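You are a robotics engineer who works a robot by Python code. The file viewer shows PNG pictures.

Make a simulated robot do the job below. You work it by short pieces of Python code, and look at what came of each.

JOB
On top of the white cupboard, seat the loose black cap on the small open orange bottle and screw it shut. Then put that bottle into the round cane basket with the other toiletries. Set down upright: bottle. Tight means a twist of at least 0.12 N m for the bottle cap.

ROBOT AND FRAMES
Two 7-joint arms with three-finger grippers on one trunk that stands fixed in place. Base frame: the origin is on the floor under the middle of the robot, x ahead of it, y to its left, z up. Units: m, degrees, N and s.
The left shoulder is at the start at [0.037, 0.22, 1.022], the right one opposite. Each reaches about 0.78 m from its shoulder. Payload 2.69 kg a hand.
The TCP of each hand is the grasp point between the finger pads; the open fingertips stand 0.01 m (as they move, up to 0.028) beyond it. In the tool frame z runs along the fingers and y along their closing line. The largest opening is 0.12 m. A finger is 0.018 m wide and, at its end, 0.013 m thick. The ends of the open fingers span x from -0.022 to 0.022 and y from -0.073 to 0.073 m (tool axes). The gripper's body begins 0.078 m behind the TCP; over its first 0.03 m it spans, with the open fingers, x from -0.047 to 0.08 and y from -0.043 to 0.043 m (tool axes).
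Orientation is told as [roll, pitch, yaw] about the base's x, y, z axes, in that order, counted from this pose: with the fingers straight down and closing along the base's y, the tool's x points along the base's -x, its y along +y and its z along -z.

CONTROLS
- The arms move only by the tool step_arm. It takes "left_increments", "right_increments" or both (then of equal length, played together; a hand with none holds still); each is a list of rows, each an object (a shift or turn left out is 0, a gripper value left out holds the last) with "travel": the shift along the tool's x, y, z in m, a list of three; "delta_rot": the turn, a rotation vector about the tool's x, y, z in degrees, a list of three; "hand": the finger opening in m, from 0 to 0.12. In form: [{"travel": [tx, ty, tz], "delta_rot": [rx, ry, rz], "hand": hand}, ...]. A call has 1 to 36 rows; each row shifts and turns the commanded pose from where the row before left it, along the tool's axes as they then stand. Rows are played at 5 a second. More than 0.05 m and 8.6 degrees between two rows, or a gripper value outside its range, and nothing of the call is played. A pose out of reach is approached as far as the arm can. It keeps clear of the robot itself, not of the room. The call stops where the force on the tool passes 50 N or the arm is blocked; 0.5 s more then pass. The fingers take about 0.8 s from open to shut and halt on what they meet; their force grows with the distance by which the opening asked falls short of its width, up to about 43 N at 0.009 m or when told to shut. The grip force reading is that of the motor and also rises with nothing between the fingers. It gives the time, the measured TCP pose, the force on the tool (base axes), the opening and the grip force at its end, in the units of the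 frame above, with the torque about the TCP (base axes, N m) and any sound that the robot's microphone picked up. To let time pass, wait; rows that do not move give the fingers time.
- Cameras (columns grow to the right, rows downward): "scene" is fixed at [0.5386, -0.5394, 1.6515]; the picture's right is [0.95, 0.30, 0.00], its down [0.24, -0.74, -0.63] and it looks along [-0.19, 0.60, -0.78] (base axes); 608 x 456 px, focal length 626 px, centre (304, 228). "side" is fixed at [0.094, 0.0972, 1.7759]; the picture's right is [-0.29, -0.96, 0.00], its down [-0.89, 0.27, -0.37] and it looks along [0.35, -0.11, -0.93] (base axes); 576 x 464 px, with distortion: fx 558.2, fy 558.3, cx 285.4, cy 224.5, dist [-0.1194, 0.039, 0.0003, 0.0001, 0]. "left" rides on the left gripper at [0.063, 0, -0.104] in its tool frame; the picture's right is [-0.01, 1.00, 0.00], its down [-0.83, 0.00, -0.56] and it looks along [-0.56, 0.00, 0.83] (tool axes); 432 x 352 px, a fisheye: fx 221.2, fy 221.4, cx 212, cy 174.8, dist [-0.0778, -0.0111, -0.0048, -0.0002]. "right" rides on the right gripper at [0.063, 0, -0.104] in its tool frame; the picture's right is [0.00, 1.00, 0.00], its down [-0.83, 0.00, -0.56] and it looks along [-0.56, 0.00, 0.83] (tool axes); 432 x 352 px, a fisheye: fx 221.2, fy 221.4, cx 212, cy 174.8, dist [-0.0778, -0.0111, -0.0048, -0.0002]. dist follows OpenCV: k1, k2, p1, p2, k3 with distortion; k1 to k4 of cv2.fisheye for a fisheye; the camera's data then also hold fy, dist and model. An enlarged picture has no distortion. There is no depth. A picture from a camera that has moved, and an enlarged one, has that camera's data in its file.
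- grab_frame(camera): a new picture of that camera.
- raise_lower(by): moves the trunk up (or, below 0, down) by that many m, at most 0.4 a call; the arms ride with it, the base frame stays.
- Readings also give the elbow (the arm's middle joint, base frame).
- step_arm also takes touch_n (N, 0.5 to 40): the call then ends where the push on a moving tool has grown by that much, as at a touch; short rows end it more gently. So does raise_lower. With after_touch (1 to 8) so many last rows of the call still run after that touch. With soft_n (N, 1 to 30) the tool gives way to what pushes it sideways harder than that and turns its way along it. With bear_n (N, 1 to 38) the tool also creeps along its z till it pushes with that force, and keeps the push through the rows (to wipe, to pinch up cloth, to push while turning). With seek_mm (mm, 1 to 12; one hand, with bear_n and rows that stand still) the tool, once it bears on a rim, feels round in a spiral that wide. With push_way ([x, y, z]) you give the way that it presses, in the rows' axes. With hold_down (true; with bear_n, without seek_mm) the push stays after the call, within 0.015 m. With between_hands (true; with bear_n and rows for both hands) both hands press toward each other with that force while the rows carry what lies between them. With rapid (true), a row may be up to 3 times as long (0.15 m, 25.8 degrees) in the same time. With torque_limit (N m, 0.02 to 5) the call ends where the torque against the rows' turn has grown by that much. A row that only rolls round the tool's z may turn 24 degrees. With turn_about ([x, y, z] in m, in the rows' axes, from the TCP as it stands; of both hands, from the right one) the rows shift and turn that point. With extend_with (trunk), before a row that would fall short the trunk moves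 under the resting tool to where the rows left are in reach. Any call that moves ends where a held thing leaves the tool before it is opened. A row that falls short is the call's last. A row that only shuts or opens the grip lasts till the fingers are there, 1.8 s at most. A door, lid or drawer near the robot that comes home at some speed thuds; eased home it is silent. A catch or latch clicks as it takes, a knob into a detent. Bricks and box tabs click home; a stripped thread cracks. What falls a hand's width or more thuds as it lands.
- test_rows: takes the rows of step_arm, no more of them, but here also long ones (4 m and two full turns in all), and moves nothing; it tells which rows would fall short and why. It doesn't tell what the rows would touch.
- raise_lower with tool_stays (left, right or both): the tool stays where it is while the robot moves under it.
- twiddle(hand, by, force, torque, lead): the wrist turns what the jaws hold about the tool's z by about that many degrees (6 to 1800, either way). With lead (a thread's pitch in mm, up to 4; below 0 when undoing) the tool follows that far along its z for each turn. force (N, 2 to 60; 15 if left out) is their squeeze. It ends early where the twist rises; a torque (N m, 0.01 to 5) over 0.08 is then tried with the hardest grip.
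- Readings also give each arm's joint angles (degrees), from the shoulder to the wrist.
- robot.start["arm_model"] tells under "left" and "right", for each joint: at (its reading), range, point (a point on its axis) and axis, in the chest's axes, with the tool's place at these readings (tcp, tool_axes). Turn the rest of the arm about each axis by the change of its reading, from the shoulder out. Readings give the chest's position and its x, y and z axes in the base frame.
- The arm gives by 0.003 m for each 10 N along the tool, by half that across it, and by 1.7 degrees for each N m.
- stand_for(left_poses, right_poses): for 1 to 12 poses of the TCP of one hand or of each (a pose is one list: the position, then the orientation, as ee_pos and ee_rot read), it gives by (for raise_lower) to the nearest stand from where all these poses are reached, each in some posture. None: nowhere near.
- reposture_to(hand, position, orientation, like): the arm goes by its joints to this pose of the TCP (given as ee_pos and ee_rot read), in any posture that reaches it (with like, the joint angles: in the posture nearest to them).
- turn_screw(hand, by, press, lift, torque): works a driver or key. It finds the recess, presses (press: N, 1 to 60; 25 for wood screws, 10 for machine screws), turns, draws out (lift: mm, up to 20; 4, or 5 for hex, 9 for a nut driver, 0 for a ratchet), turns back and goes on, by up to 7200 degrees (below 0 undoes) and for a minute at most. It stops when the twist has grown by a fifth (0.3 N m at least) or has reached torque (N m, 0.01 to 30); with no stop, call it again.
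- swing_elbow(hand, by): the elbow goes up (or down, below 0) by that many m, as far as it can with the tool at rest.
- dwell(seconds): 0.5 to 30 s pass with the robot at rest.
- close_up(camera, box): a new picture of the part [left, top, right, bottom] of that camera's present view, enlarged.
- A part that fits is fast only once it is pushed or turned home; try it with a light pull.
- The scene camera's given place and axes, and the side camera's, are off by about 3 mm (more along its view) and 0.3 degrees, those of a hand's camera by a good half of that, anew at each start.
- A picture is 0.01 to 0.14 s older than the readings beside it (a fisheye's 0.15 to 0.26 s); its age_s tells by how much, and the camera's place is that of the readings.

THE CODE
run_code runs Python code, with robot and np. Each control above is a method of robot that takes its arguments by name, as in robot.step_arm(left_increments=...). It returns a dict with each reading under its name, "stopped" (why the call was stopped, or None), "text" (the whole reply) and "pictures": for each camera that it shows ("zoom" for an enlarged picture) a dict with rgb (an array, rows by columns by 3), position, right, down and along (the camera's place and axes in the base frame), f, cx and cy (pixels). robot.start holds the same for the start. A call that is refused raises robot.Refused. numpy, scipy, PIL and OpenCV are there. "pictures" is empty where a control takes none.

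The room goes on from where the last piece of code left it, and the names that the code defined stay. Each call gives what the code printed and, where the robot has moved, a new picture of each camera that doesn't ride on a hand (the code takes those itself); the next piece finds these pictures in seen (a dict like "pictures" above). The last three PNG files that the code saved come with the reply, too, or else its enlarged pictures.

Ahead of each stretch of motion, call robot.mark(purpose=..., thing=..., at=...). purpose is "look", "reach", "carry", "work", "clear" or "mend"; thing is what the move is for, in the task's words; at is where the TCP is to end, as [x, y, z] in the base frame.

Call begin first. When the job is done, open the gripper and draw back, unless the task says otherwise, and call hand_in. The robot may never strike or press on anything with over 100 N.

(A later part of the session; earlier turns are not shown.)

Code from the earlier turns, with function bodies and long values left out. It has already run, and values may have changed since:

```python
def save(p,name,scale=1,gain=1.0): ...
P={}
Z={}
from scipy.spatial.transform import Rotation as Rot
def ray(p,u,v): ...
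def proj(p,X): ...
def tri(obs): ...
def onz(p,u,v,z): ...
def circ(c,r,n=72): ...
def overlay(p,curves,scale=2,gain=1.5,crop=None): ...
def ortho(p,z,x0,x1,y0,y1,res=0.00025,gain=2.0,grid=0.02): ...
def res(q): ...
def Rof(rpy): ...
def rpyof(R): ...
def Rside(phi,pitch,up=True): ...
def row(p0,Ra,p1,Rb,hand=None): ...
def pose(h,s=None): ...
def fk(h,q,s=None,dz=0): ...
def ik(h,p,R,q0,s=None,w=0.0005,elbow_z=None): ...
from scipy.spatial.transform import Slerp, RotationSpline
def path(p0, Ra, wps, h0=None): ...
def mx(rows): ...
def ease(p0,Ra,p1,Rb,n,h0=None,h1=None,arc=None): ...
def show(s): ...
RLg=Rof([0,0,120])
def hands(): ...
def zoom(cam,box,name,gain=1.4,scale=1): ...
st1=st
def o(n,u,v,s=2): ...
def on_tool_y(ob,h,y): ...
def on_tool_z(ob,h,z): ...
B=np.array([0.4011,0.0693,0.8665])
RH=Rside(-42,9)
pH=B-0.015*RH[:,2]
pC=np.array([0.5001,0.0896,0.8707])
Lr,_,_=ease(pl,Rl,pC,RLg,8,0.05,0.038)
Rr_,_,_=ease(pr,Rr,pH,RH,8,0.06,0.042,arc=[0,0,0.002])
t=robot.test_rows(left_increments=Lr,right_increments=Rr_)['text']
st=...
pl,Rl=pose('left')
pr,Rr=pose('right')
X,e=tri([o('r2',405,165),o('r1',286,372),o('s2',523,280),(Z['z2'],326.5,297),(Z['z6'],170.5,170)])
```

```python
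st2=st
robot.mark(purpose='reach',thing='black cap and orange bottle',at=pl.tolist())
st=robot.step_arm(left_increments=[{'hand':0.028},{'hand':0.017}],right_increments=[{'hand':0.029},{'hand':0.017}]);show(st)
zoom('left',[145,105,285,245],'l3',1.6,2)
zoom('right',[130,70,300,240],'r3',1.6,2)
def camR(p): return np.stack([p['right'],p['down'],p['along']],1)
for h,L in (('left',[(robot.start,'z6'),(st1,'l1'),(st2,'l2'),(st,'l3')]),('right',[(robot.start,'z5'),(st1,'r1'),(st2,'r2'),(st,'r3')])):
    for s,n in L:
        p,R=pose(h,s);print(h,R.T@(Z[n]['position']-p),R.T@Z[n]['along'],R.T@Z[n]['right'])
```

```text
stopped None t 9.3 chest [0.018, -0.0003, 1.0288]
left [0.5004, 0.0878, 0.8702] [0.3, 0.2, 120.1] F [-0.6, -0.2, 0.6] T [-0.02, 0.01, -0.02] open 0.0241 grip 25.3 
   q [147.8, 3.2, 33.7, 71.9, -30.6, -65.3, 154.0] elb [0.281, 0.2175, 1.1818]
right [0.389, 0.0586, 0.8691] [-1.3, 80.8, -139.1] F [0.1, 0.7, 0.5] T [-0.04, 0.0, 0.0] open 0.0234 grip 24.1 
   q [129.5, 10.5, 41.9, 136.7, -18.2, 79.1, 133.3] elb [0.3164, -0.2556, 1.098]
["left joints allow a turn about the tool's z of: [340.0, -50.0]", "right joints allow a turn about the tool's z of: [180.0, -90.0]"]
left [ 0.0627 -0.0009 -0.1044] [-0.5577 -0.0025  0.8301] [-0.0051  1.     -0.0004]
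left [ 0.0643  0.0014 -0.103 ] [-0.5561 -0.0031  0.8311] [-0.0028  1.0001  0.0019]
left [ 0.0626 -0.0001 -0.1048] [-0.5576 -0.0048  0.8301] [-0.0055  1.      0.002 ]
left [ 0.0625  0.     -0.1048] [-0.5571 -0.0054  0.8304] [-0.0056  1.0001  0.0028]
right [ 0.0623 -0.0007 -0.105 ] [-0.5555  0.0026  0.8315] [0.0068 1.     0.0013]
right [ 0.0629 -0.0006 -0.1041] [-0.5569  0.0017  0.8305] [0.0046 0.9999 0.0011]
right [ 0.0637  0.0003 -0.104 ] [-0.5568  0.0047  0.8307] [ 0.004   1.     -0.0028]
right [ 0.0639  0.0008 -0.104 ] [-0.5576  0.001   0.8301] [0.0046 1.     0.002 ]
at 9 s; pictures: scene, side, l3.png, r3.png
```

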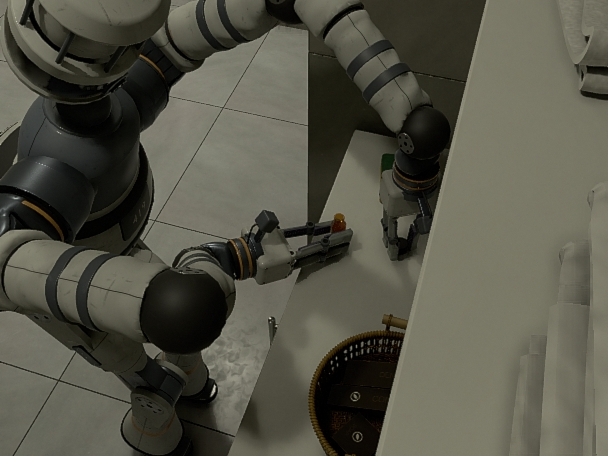

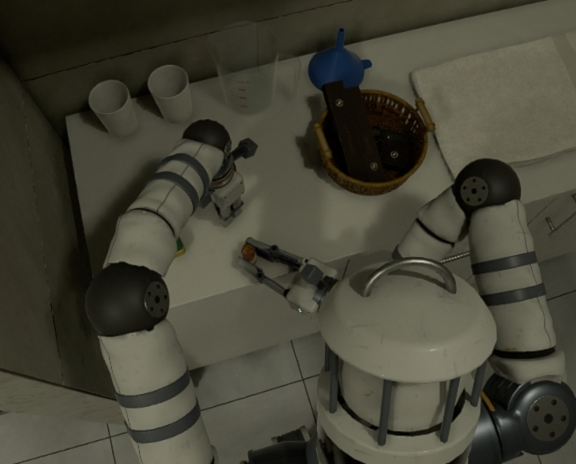

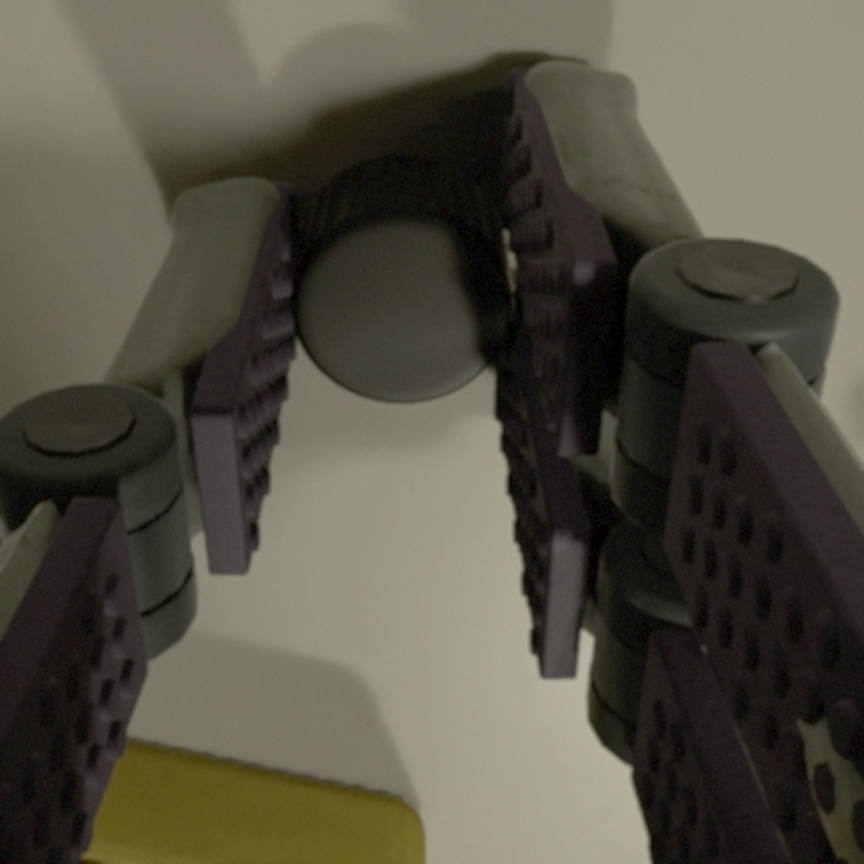

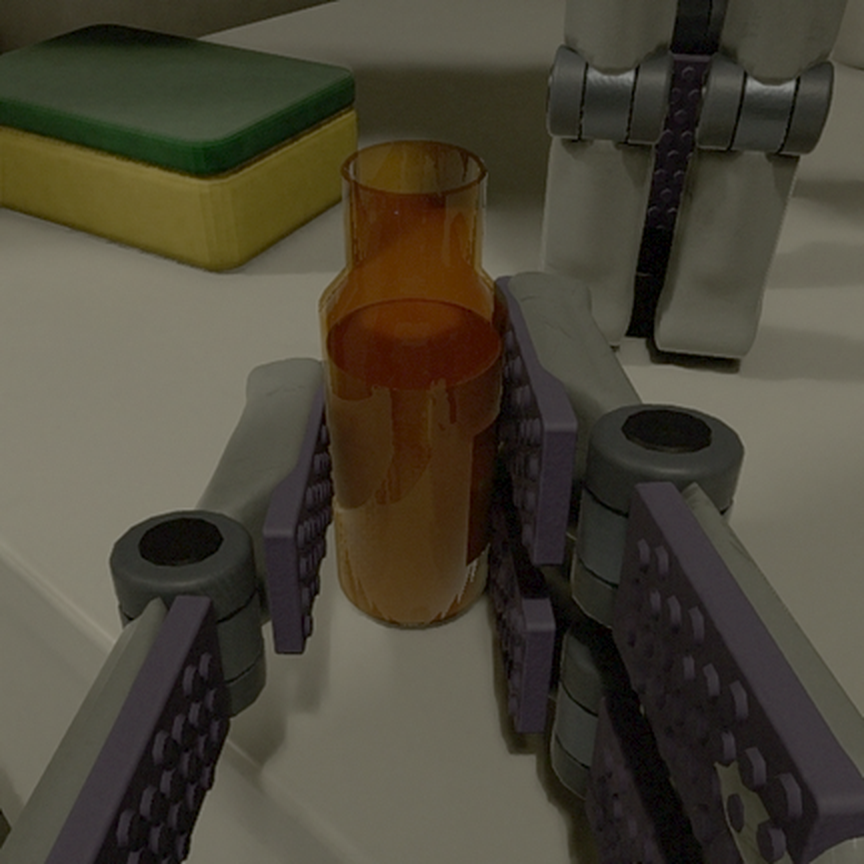

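```python
st3=st
def bez(ctrl,n,Ra,Rb=None,h0=None,h1=None):
    from math import comb
    t=np.linspace(0,1,n+1); s=0.55*t+0.45*(3*t*t-2*t**3); k=len(ctrl)-1
    pp=sum(np.outer(comb(k,i)*s**i*(1-s)**(k-i),ctrl[i]) for i in range(k+1))
    RR=Slerp([0,1],Rot.from_matrix([Ra,Ra if Rb is None else Rb]))(np.clip(s,0,1)).as_matrix()
    return [row(pp[i],RR[i],pp[i+1],RR[i+1],None if h1 is None else h0+(h1-h0)*s[i+1]) for i in range(n)],pp,RR
Lr,pp,_=bez([[0.5004,0.0887,0.870],[0.5004,0.0887,0.97],[0.42,0.0725,0.97],[0.4018,0.0687,0.946]],11,RLg)
print(pp)
t=robot.test_rows(left_increments=Lr)['text'];print(t)
print(robot.test_rows(left_increments=Lr+[{'travel':[0,0,0.021]}]+[{'delta_rot':[0,0,20]}]*16)['text'])
if t.startswith('every'):
    robot.mark(purpose='carry',thing='black cap',at=[0.4018,0.0687,0.928])
    st=robot.step_arm(left_increments=Lr);show(st)
    zoom('left',[145,85,285,225],'l4',1.6,2)
    zoom('right',[150,50,270,170],'r4',1.8,2)
    zoom('scene',[305,185,375,255],'s4',1.8,2)
```

```text
[[0.5004 0.0887 0.87  ]
 [0.4995 0.0885 0.8871]
 [0.4961 0.0878 0.9062]
 [0.4892 0.0864 0.9244]
 [0.4787 0.0843 0.9397]
 [0.4653 0.0816 0.9507]
 [0.4504 0.0786 0.9571]
 [0.4357 0.0756 0.9592]
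 [0.4227 0.073  0.9579]
 [0.4126 0.0709 0.9544]
 [0.4058 0.0695 0.9501]
 [0.4018 0.0687 0.946 ]]
every row is in reach
every row is in reach
stopped None t 11.9 chest [0.0178, -0.0003, 1.0292]
left [0.4028, 0.069, 0.9459] [0.2, 0.2, 120.1] F [0.8, -0.4, -0.3] T [0.0, -0.01, -0.02] open 0.0241 grip 25.3 
   q [167.9, 6.9, 38.8, 94.8, -26.8, -65.1, 163.9] elb [0.2059, 0.2407, 1.2598]
right [0.389, 0.0586, 0.8691] [-1.3, 80.8, -139.1] F [-0.1, 0.2, 0.0] T [-0.01, 0.01, 0.0] open 0.0234 grip 24.2 
   q [129.4, 10.5, 41.8, 136.6, -18.3, 79.1, 133.4] elb [0.3157, -0.2552, 1.0962]
["left joints allow a turn about the tool's z of: [360.0, -10.0]"]
at 12 s; pictures: scene, side, l4.png, r4.png, s4.png
```

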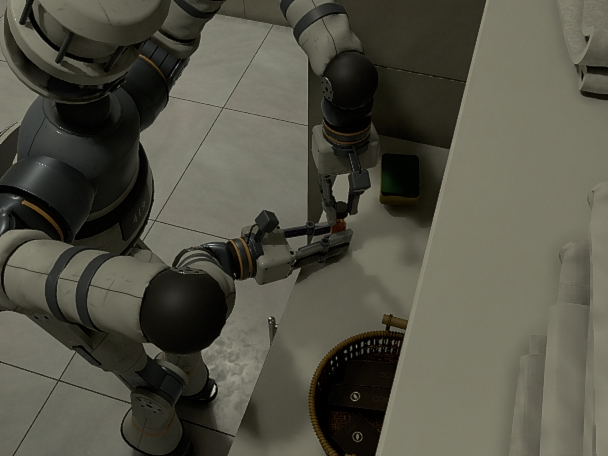

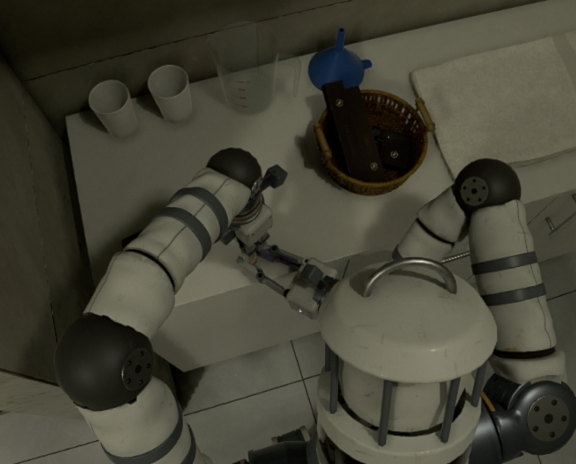

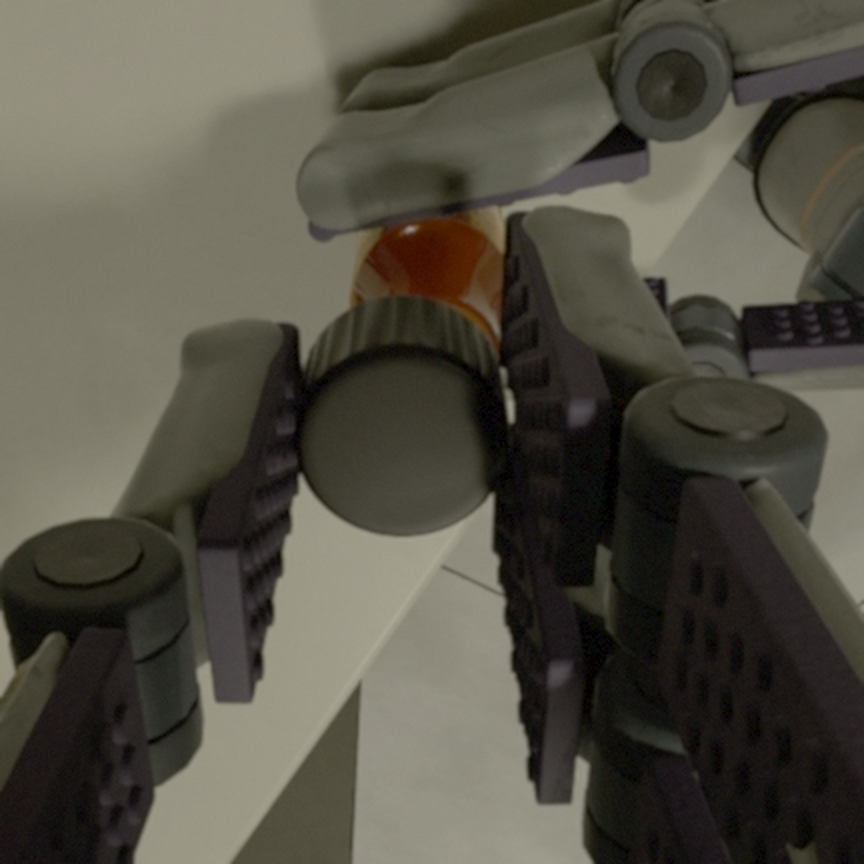

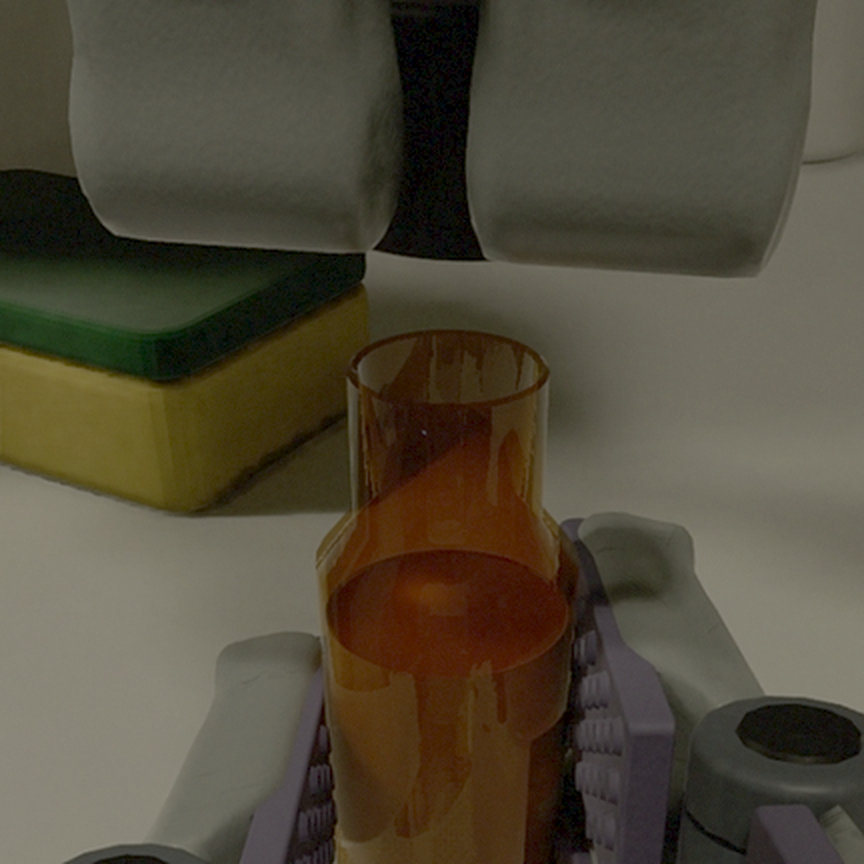

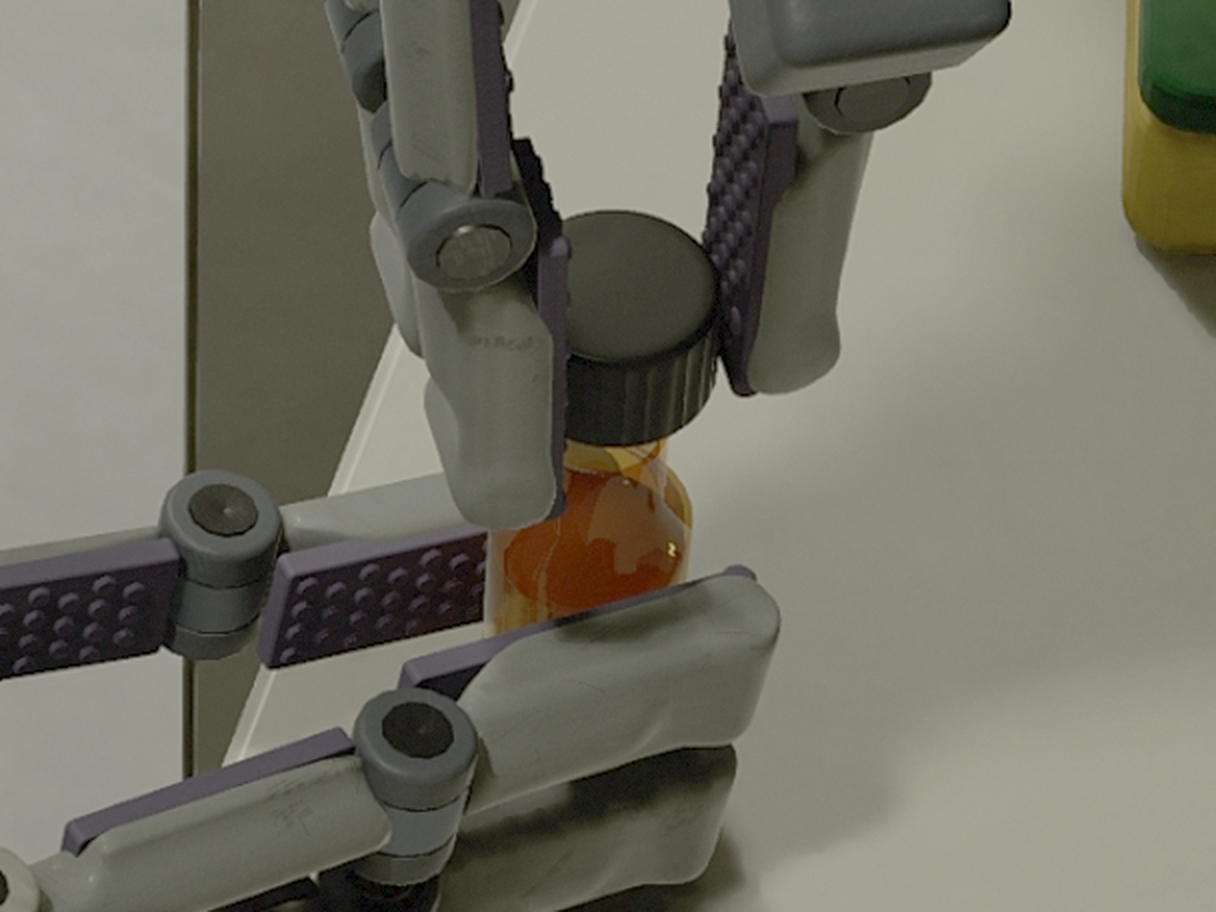

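```python
pl,Rl=pose('left')
zc=0.8535+(0.9459-0.8702)
c_l=onz(*o('l4',403,440),zc); print('cap (left cam)',c_l)
# tangent distance of silhouette rays from a vertical axis
def lat(ob,c):
    oo,d=ray(*ob);n=np.array([-d[1],d[0]]);n/=np.linalg.norm(n);return (oo[:2]-c[:2])@n,n
print('cap left edge',lat(o('l4',298,440),c_l),'bottle left edge',lat(o('l4',351,295),c_l))
c_s=onz(*o('s4',617,288),zc); print('cap (scene)',c_s)
print('cap right edge',lat(o('s4',721,295),c_s),'bottle right',lat(o('s4',693,520),c_s),'neck right',lat(o('s4',668,445),c_s),'bottle left',lat(o('s4',484,625),c_s))
m_r=onz(*o('r4',448,366),0.9065);print('mouth (right cam)',m_r, lat(o('r4',346,372),m_r),lat(o('r4',550,372),m_r))
oo,d=ray(*o('r4',448,366)); 
m=np.array([0.4012,0.0688,0.9065]);print(lat(o('r4',346,372),m),lat(o('r4',550,372),m))
for uv,y in [((403,150),0.014),((467,150),0.023),((70,110),0.023),((812,110),0.02)]: print(on_tool_y(o('r4',*uv),'left',y))
print(on_tool_y(o('r4',448,366),'left',0.003))
```

```text
cap (left cam) [0.4011 0.0703 0.9292]
cap left edge (np.float64(-0.01160419269542934), array([-0.9471, -0.3209])) bottle left edge (np.float64(-0.007551402274478578), array([-0.9245, -0.3811]))
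cap (scene) [0.4042 0.0697 0.9292]
cap right edge (np.float64(-0.012131629624845937), array([-0.9805, -0.1965])) bottle right (np.float64(-0.011073700204559462), array([-0.9802, -0.1981])) neck right (np.float64(-0.007363037871696583), array([-0.979, -0.204])) bottle left (np.float64(0.013401212245743055), array([-0.9716, -0.2364]))
mouth (right cam) [0.4022 0.0695 0.9065] (np.float64(0.008523856506705235), array([-0.7287,  0.6848])) (np.float64(-0.008524085258825436), array([-0.6136,  0.7896]))
(np.float64(0.008232329205509653), array([-0.7287,  0.6848])) (np.float64(-0.008626645898436947), array([-0.6136,  0.7896]))
[-0.0008  0.014   0.0201]
[0.0053 0.023  0.0177]
[-0.0196  0.023   0.0167]
[0.0248 0.02   0.0155]
[-0.0002  0.003   0.0383]
at 12 s; pictures: none, as the robot has not moved
```

```python
zoom('left',[145,85,285,225],'l4',1.6,2)
zoom('right',[150,50,270,170],'r4',1.8,2)
zoom('scene',[305,185,375,255],'s4',1.8,2)
print(Z['l4']['position'],Z['l4']['age_s'])
```

```text
[0.4322 0.0146 1.0502] 0.259
at 12 s; pictures: l4.png, r4.png, s4.png
```

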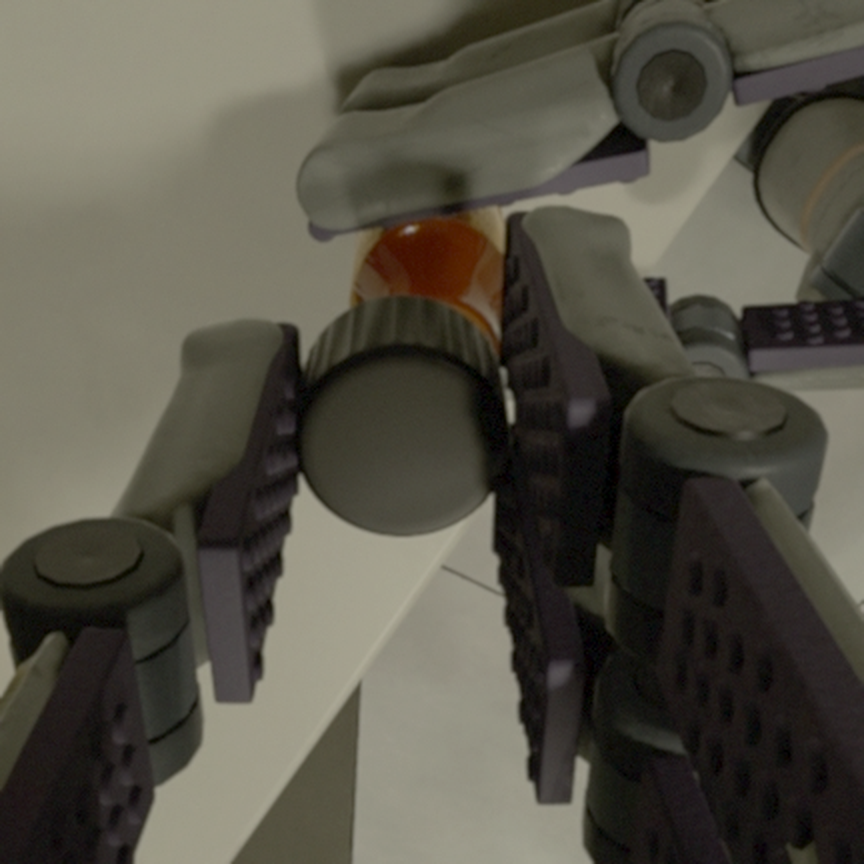

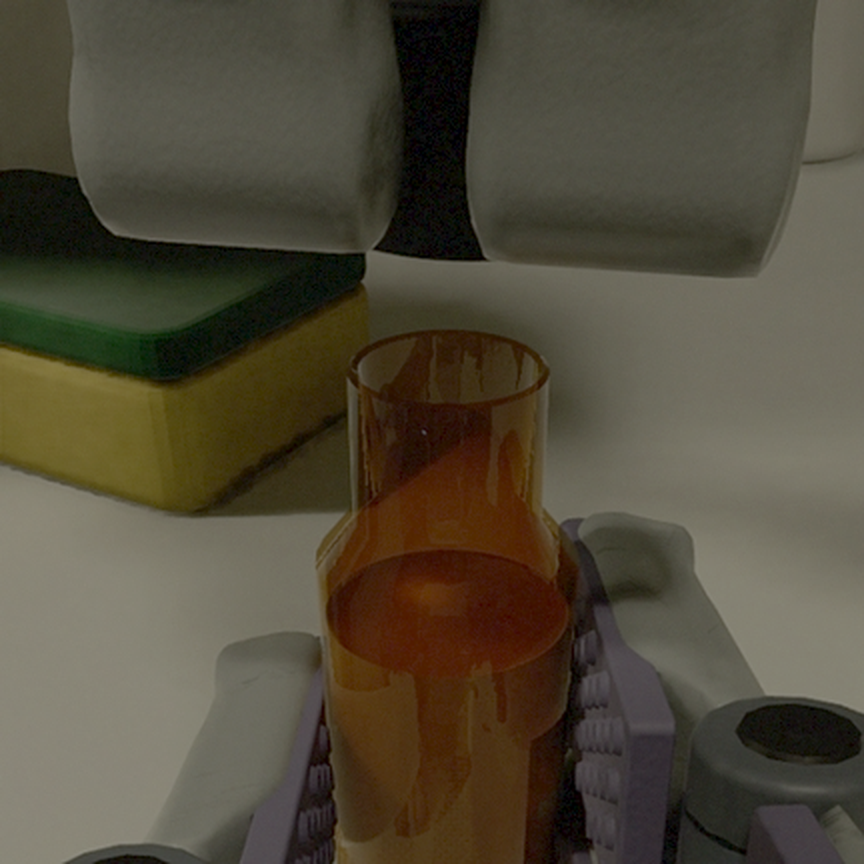

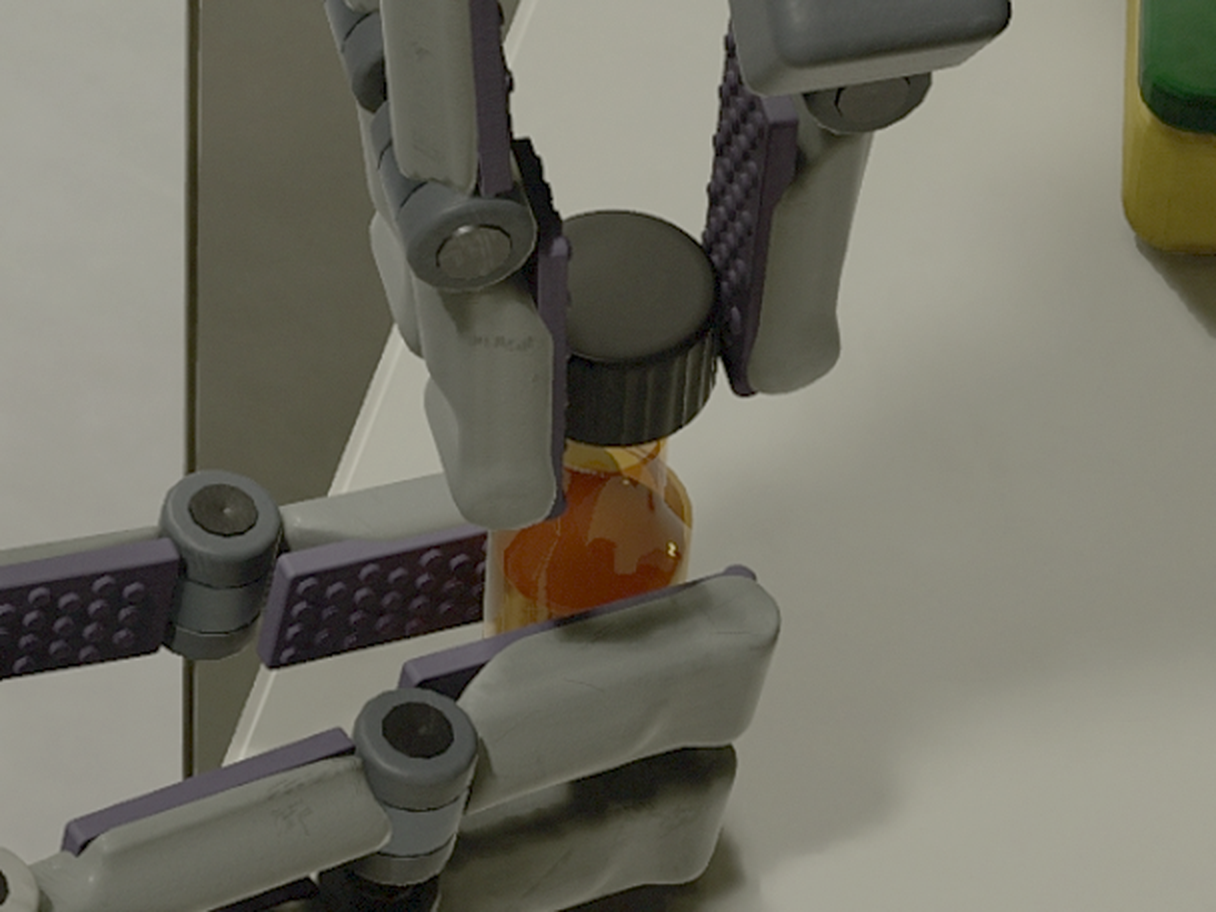

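```python
pr,Rr=pose('right')
for nm,ob in [('knuckle',[o('l4',670,85),o('s4',415,730),o('r4',801,733)]),('padtip',[o('l4',316,238),o('s4',738,567),o('r4',566,522)]),('Lknuckle',[o('l4',730,408)]) ][:2]:
    X,e=tri(ob);print(nm,X,e,Rr.T@(X-pr),[onz(*b,X[2]) for b in ob])
m=np.array([0.4015,0.069,0]);c=np.array([0.4011,0.0703,0])
cv=[circ(m+[0,0,0.9065],0.0085),circ(m+[0,0,0.893],0.0085),circ(m+[0,0,0.886],0.0121),circ(m+[0,0,0.87],0.0121),circ(c+[0,0,zc],0.0121),circ(c+[0,0,zc-0.0145],0.0121)]
overlay(Z['l4'],cv,4,1.6,crop=(120,60,320,290)).save('a.png')
m=np.array([0.4029,0.069,0]);c=np.array([0.4042,0.0697,0])
cv=[circ(m+[0,0,0.9065],0.0085),circ(m+[0,0,0.893],0.0085),circ(m+[0,0,0.886],0.0121),circ(m+[0,0,0.87],0.0121),circ(c+[0,0,zc],0.0121),circ(c+[0,0,zc-0.0145],0.0121)]
overlay(Z['s4'],cv,4,1.8,crop=(200,80,420,340)).save('b.png')
print({k:v for k,v in Z['l4'].items() if k!='rgb'}); print(Rl.T@(Z['l4']['position']-pl),Rl.T@Z['l4']['along'])
```

```text
knuckle [0.391  0.0267 0.8956] [np.float64(2.7), np.float64(2.7), np.float64(0.3)] [ 0.0231  0.0249 -0.024 ] [array([0.3882, 0.0274, 0.8956]), array([0.3936, 0.0252, 0.8956]), array([0.3914, 0.0268, 0.8956])]
padtip [0.4189 0.0686 0.886 ] [np.float64(2.9), np.float64(2.9), np.float64(0.3)] [0.0214 0.0126 0.0258] [array([0.416 , 0.0688, 0.886 ]), array([0.4218, 0.0679, 0.886 ]), array([0.4195, 0.069 , 0.886 ])]
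{'position': array([0.4322, 0.0146, 1.0502]), 'right': array([-0.8674, -0.4975,  0.0019]), 'down': array([-0.4134,  0.7228,  0.5537]), 'along': array([-0.2769,  0.4794, -0.8328]), 'f': 604.1, 'cx': 205.5, 'cy': 281.2, 'age_s': 0.259}
[ 0.0622  0.0022 -0.1041] [-0.5565 -0.0038  0.8309]
at 12 s; pictures: a.png, b.png
```

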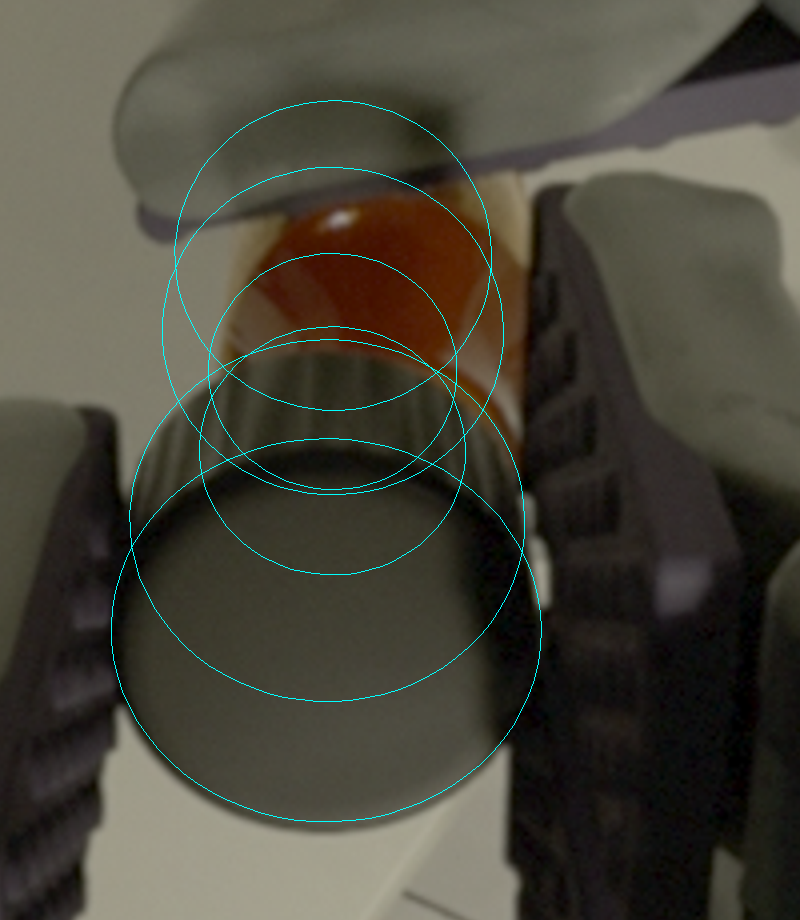

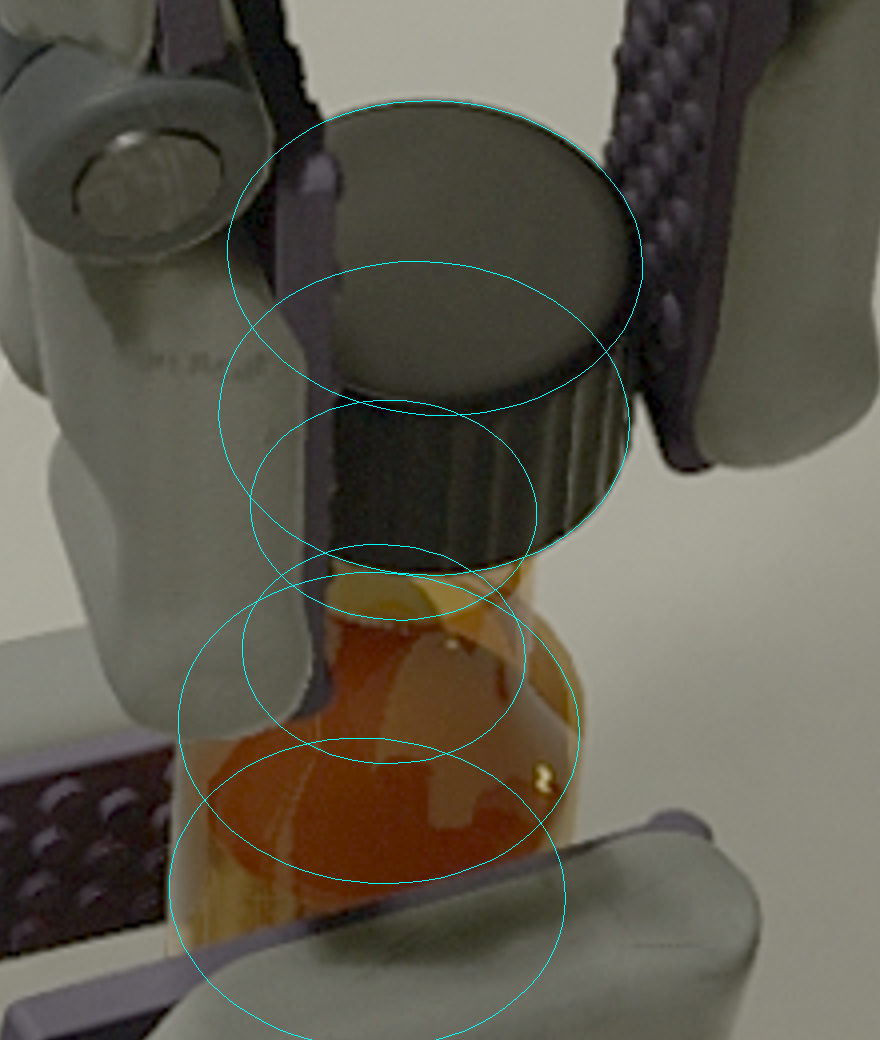

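```python
st=robot.dwell(seconds=0.5);show(st)
zoom('left',[145,85,285,225],'l4',1.6,2)
zoom('right',[150,50,270,170],'r4',1.8,2)
zoom('scene',[305,185,375,255],'s4',1.8,2)
```

```text
stopped None t 12.4 chest [0.0178, -0.0003, 1.0292]
left [0.4028, 0.0691, 0.9461] [0.3, 0.2, 120.1] F [0.2, -0.3, 0.2] T [0.03, -0.01, 0.03] open 0.0241 grip 25.3 
   q [167.9, 7.0, 38.8, 94.8, -26.8, -65.2, 163.8] elb [0.2059, 0.2407, 1.2598]
right [0.389, 0.0586, 0.8691] [-1.3, 80.8, -139.1] F [-0.1, 0.7, 0.5] T [0.0, 0.02, 0.01] open 0.0234 grip 24.1 
   q [129.4, 10.4, 41.8, 136.6, -18.3, 79.1, 133.4] elb [0.3163, -0.2527, 1.0957]
at 12 s; pictures: scene, side, l4.png, r4.png, s4.png
```

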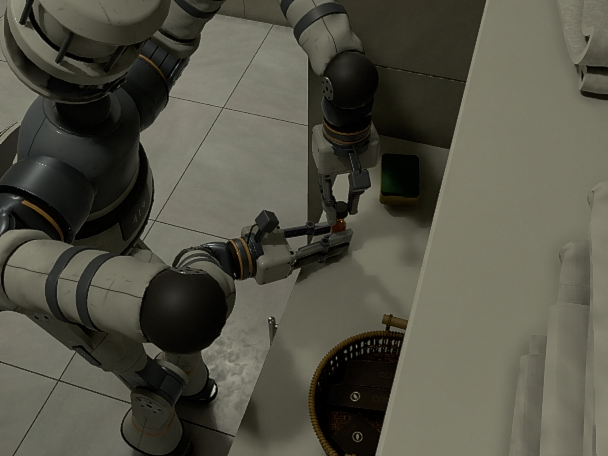

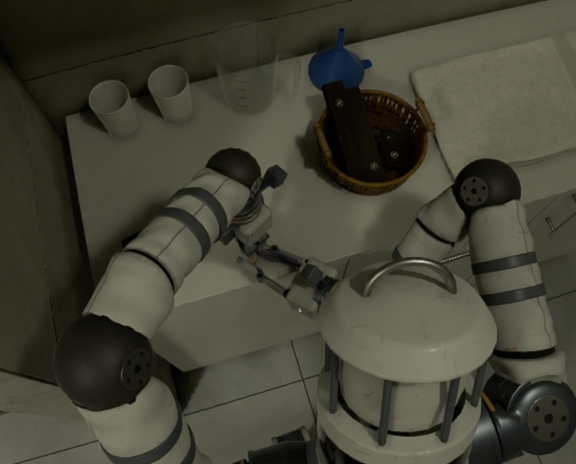

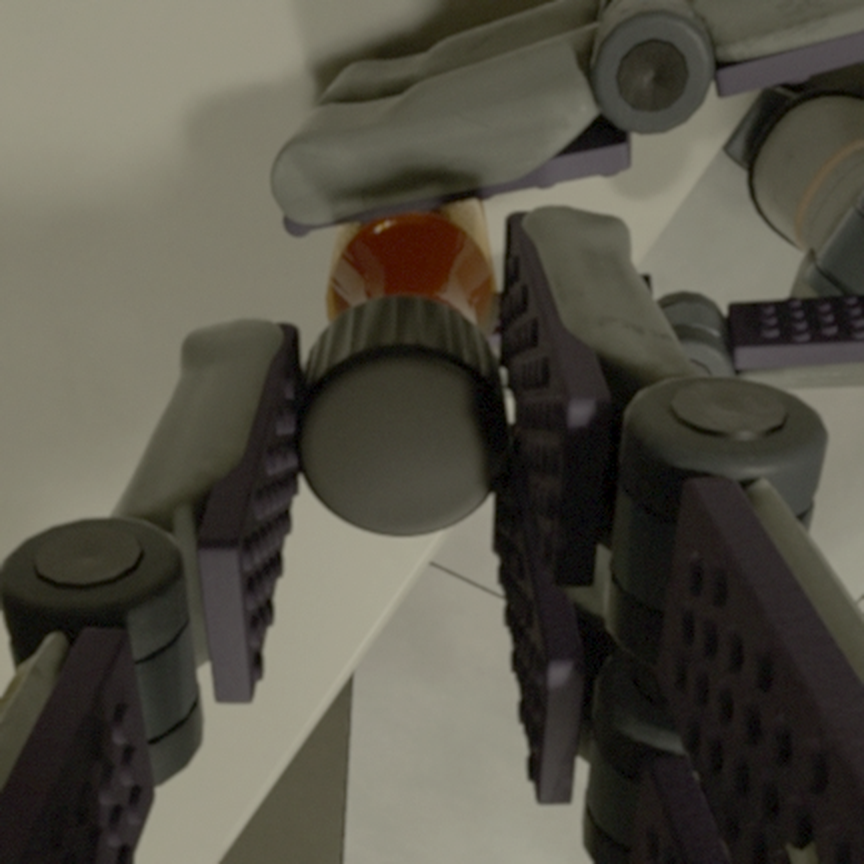

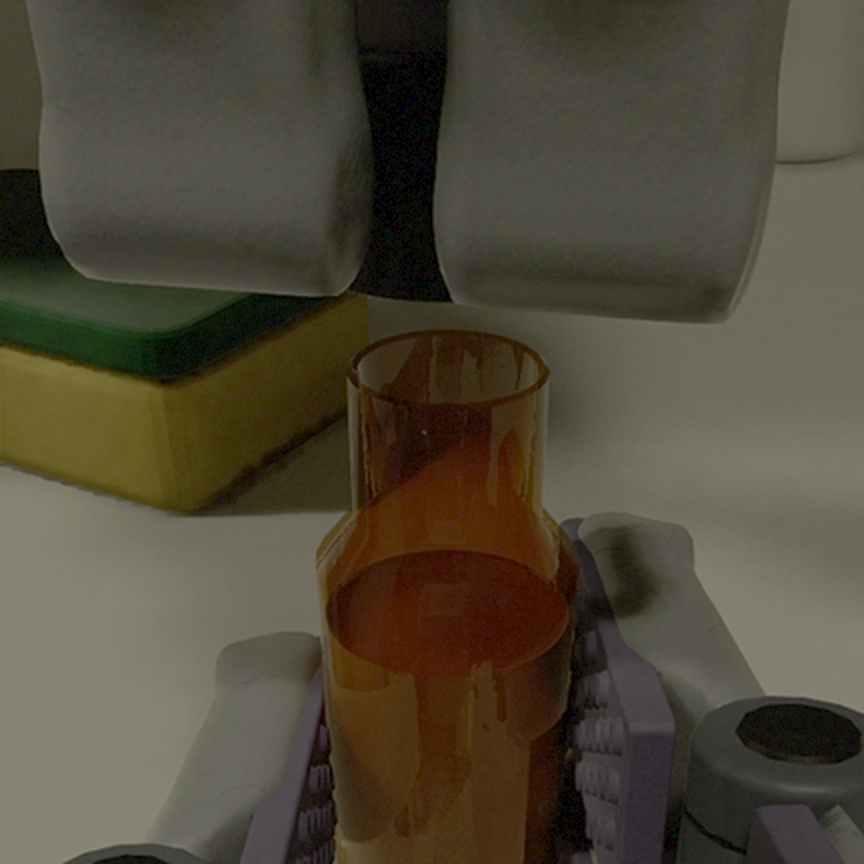

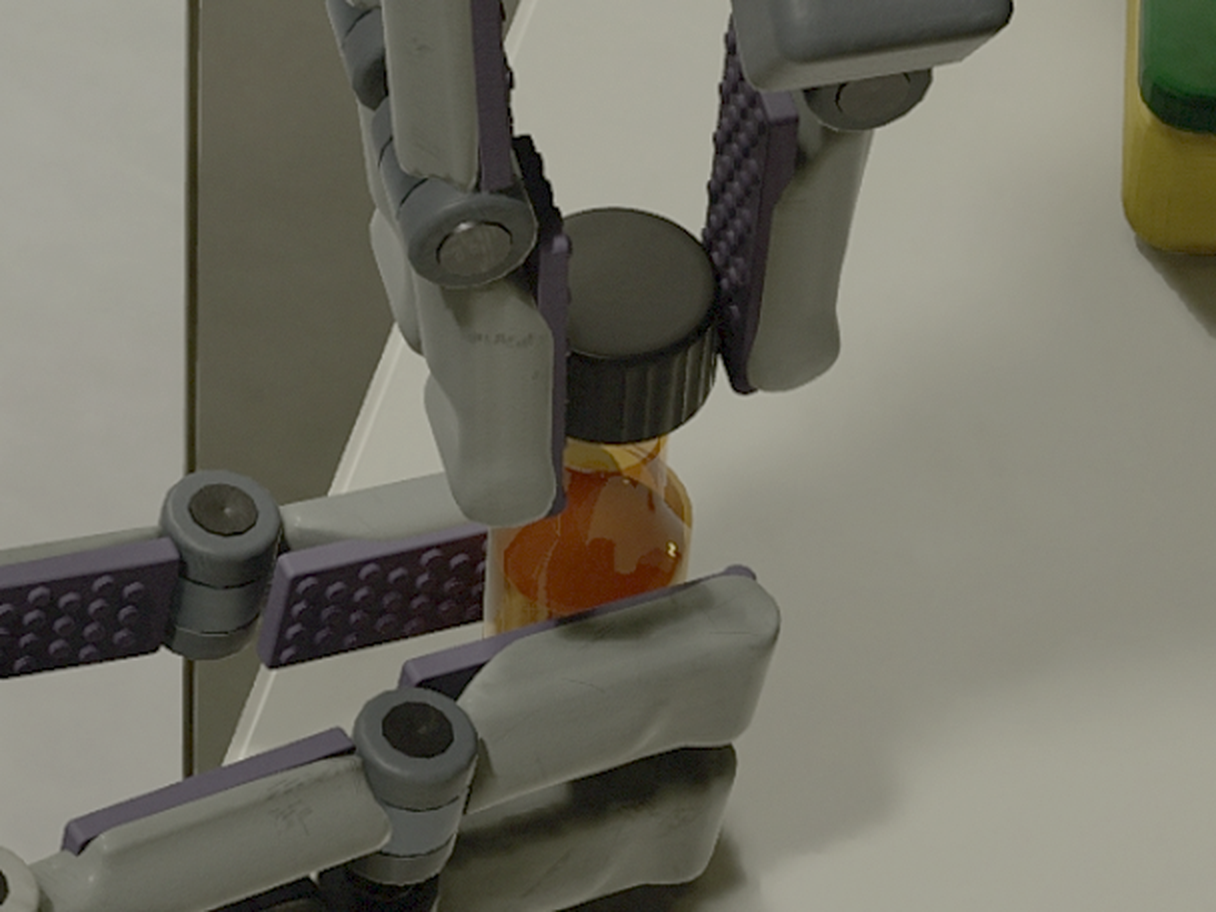

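```python
pl,Rl=pose('left')
c_l=onz(*o('l4',405,440),zc); print('cap',c_l,Rl.T@(c_l-pl))
print(lat(o('l4',327,293),c_l),lat(o('l4',497,293),c_l))
A=np.array([on_tool_z(o('r4',*uv),'left',0.028) for uv in [(85,277),(345,295),(462,305),(725,322)]]);print(A)
for uv,y in [((372,190),0.014),((436,190),0.023),((41,150),0.023),((780,150),0.021)]: print(on_tool_y(o('r4',*uv),'left',y))
for uv in [(85,277),(345,295),(462,305),(725,322)]: print('tip',on_tool_y(o('r4',*uv),'left',0.021))
print('mouth',on_tool_y(o('r4',448,366),'left',0.001))
# cap centre against finger centre in the left camera
for uv in [(297,326),(510,216)]: print(on_tool_z(o('l4',*uv),'left',0.028))
print(on_tool_z(o('l4',405,535),'left',0.0167),on_tool_z(o('l4',405,295),'left',0.0312))
for nm,ob in [('knuckle',[o('l4',652,75),o('s4',415,730),o('r4',801,733)]),('padtip',[o('l4',291,232),o('s4',738,567),o('r4',566,522)])]:
    X,e=tri(ob);print(nm,X,e,Rr.T@(X-pr),[onz(*b,X[2]) for b in ob])
```

```text
cap [0.4009 0.0703 0.9292] [-0.0021  0.0009  0.0169]
(np.float64(-0.011103379942432058), array([-0.9426, -0.3339])) (np.float64(0.012922348190681918), array([-0.7527, -0.6584]))
[[-0.0223  0.0194  0.028 ]
 [-0.0037  0.0192  0.028 ]
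 [ 0.0044  0.0195  0.028 ]
 [ 0.0216  0.019   0.028 ]]
[-0.0029  0.014   0.0228]
[0.0035 0.023  0.0202]
[-0.022   0.023   0.0193]
[0.0234 0.021  0.0176]
tip [-0.0215  0.021   0.0275]
tip [-0.0031  0.021   0.0274]
tip [0.0047 0.021  0.0275]
tip [0.0217 0.021  0.0273]
mouth [-0.0005  0.001   0.0393]
[ 0.007  -0.0116  0.028 ]
[0.0198 0.0126 0.028 ]
[-0.0146  0.0008  0.0167] [0.0095 0.0009 0.0312]
knuckle [0.3921 0.0271 0.8947] [np.float64(1.5), np.float64(1.5), np.float64(0.4)] [ 0.0224  0.0253 -0.0228] [array([0.3906, 0.0277, 0.8947]), array([0.3934, 0.0259, 0.8947]), array([0.3926, 0.0274, 0.8947])]
padtip [0.4205 0.0697 0.8849] [np.float64(1.3), np.float64(1.3), np.float64(0.4)] [0.0206 0.0128 0.0279] [array([0.4193, 0.0702, 0.8849]), array([0.4216, 0.0687, 0.8849]), array([0.4212, 0.0703, 0.8849])]
at 12 s; pictures: none, as the robot has not moved
```

```python
robot.mark(purpose='carry',thing='black cap',at=[0.4017,0.069,0.927])
rows=[{'travel':[-0.0003,0.0006,0.003]},{'travel':[-0.0002,0.0004,0.003]}]+[{'travel':[0,0,0.0015]}]*11
st=robot.step_arm(left_increments=rows,touch_n=3);show(st)
zoom('left',[145,85,285,225],'l5',1.6,2)
zoom('right',[150,50,270,170],'r5',1.8,2)
zoom('scene',[305,185,375,255],'s5',1.8,2)
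```

```text
stopped stopped in row 12 (left hand): the force on the tool changed by as much as was asked; the commanded pose now lies on the row's line, as far along as the tool got t 15.3 chest [0.0178, -0.0003, 1.0292]
left [0.4011, 0.068, 0.9298] [0.3, 0.2, 120.1] F [0.6, 0.2, 1.1] T [-0.02, 0.03, -0.02] open 0.0241 grip 25.3 
   q [167.0, 6.2, 37.8, 96.7, -27.1, -61.9, 164.3] elb [0.2143, 0.2361, 1.2539]
right [0.3887, 0.0587, 0.8691] [-0.7, 80.8, -138.3] F [-0.7, 0.0, -0.2] T [-0.04, -0.08, 0.0] open 0.0234 grip 23.8 
   q [129.4, 10.4, 41.8, 136.6, -18.3, 79.2, 133.3] elb [0.3163, -0.2527, 1.0957]
["left joints allow a turn about the tool's z of: [360.0, -10.0]", "stopped in row 12 (left hand): the force on the tool changed by as much as was asked; the commanded pose now lies on the row's line, as far along as the tool got"]
at 15 s; pictures: scene, side, l5.png, r5.png, s5.png
```

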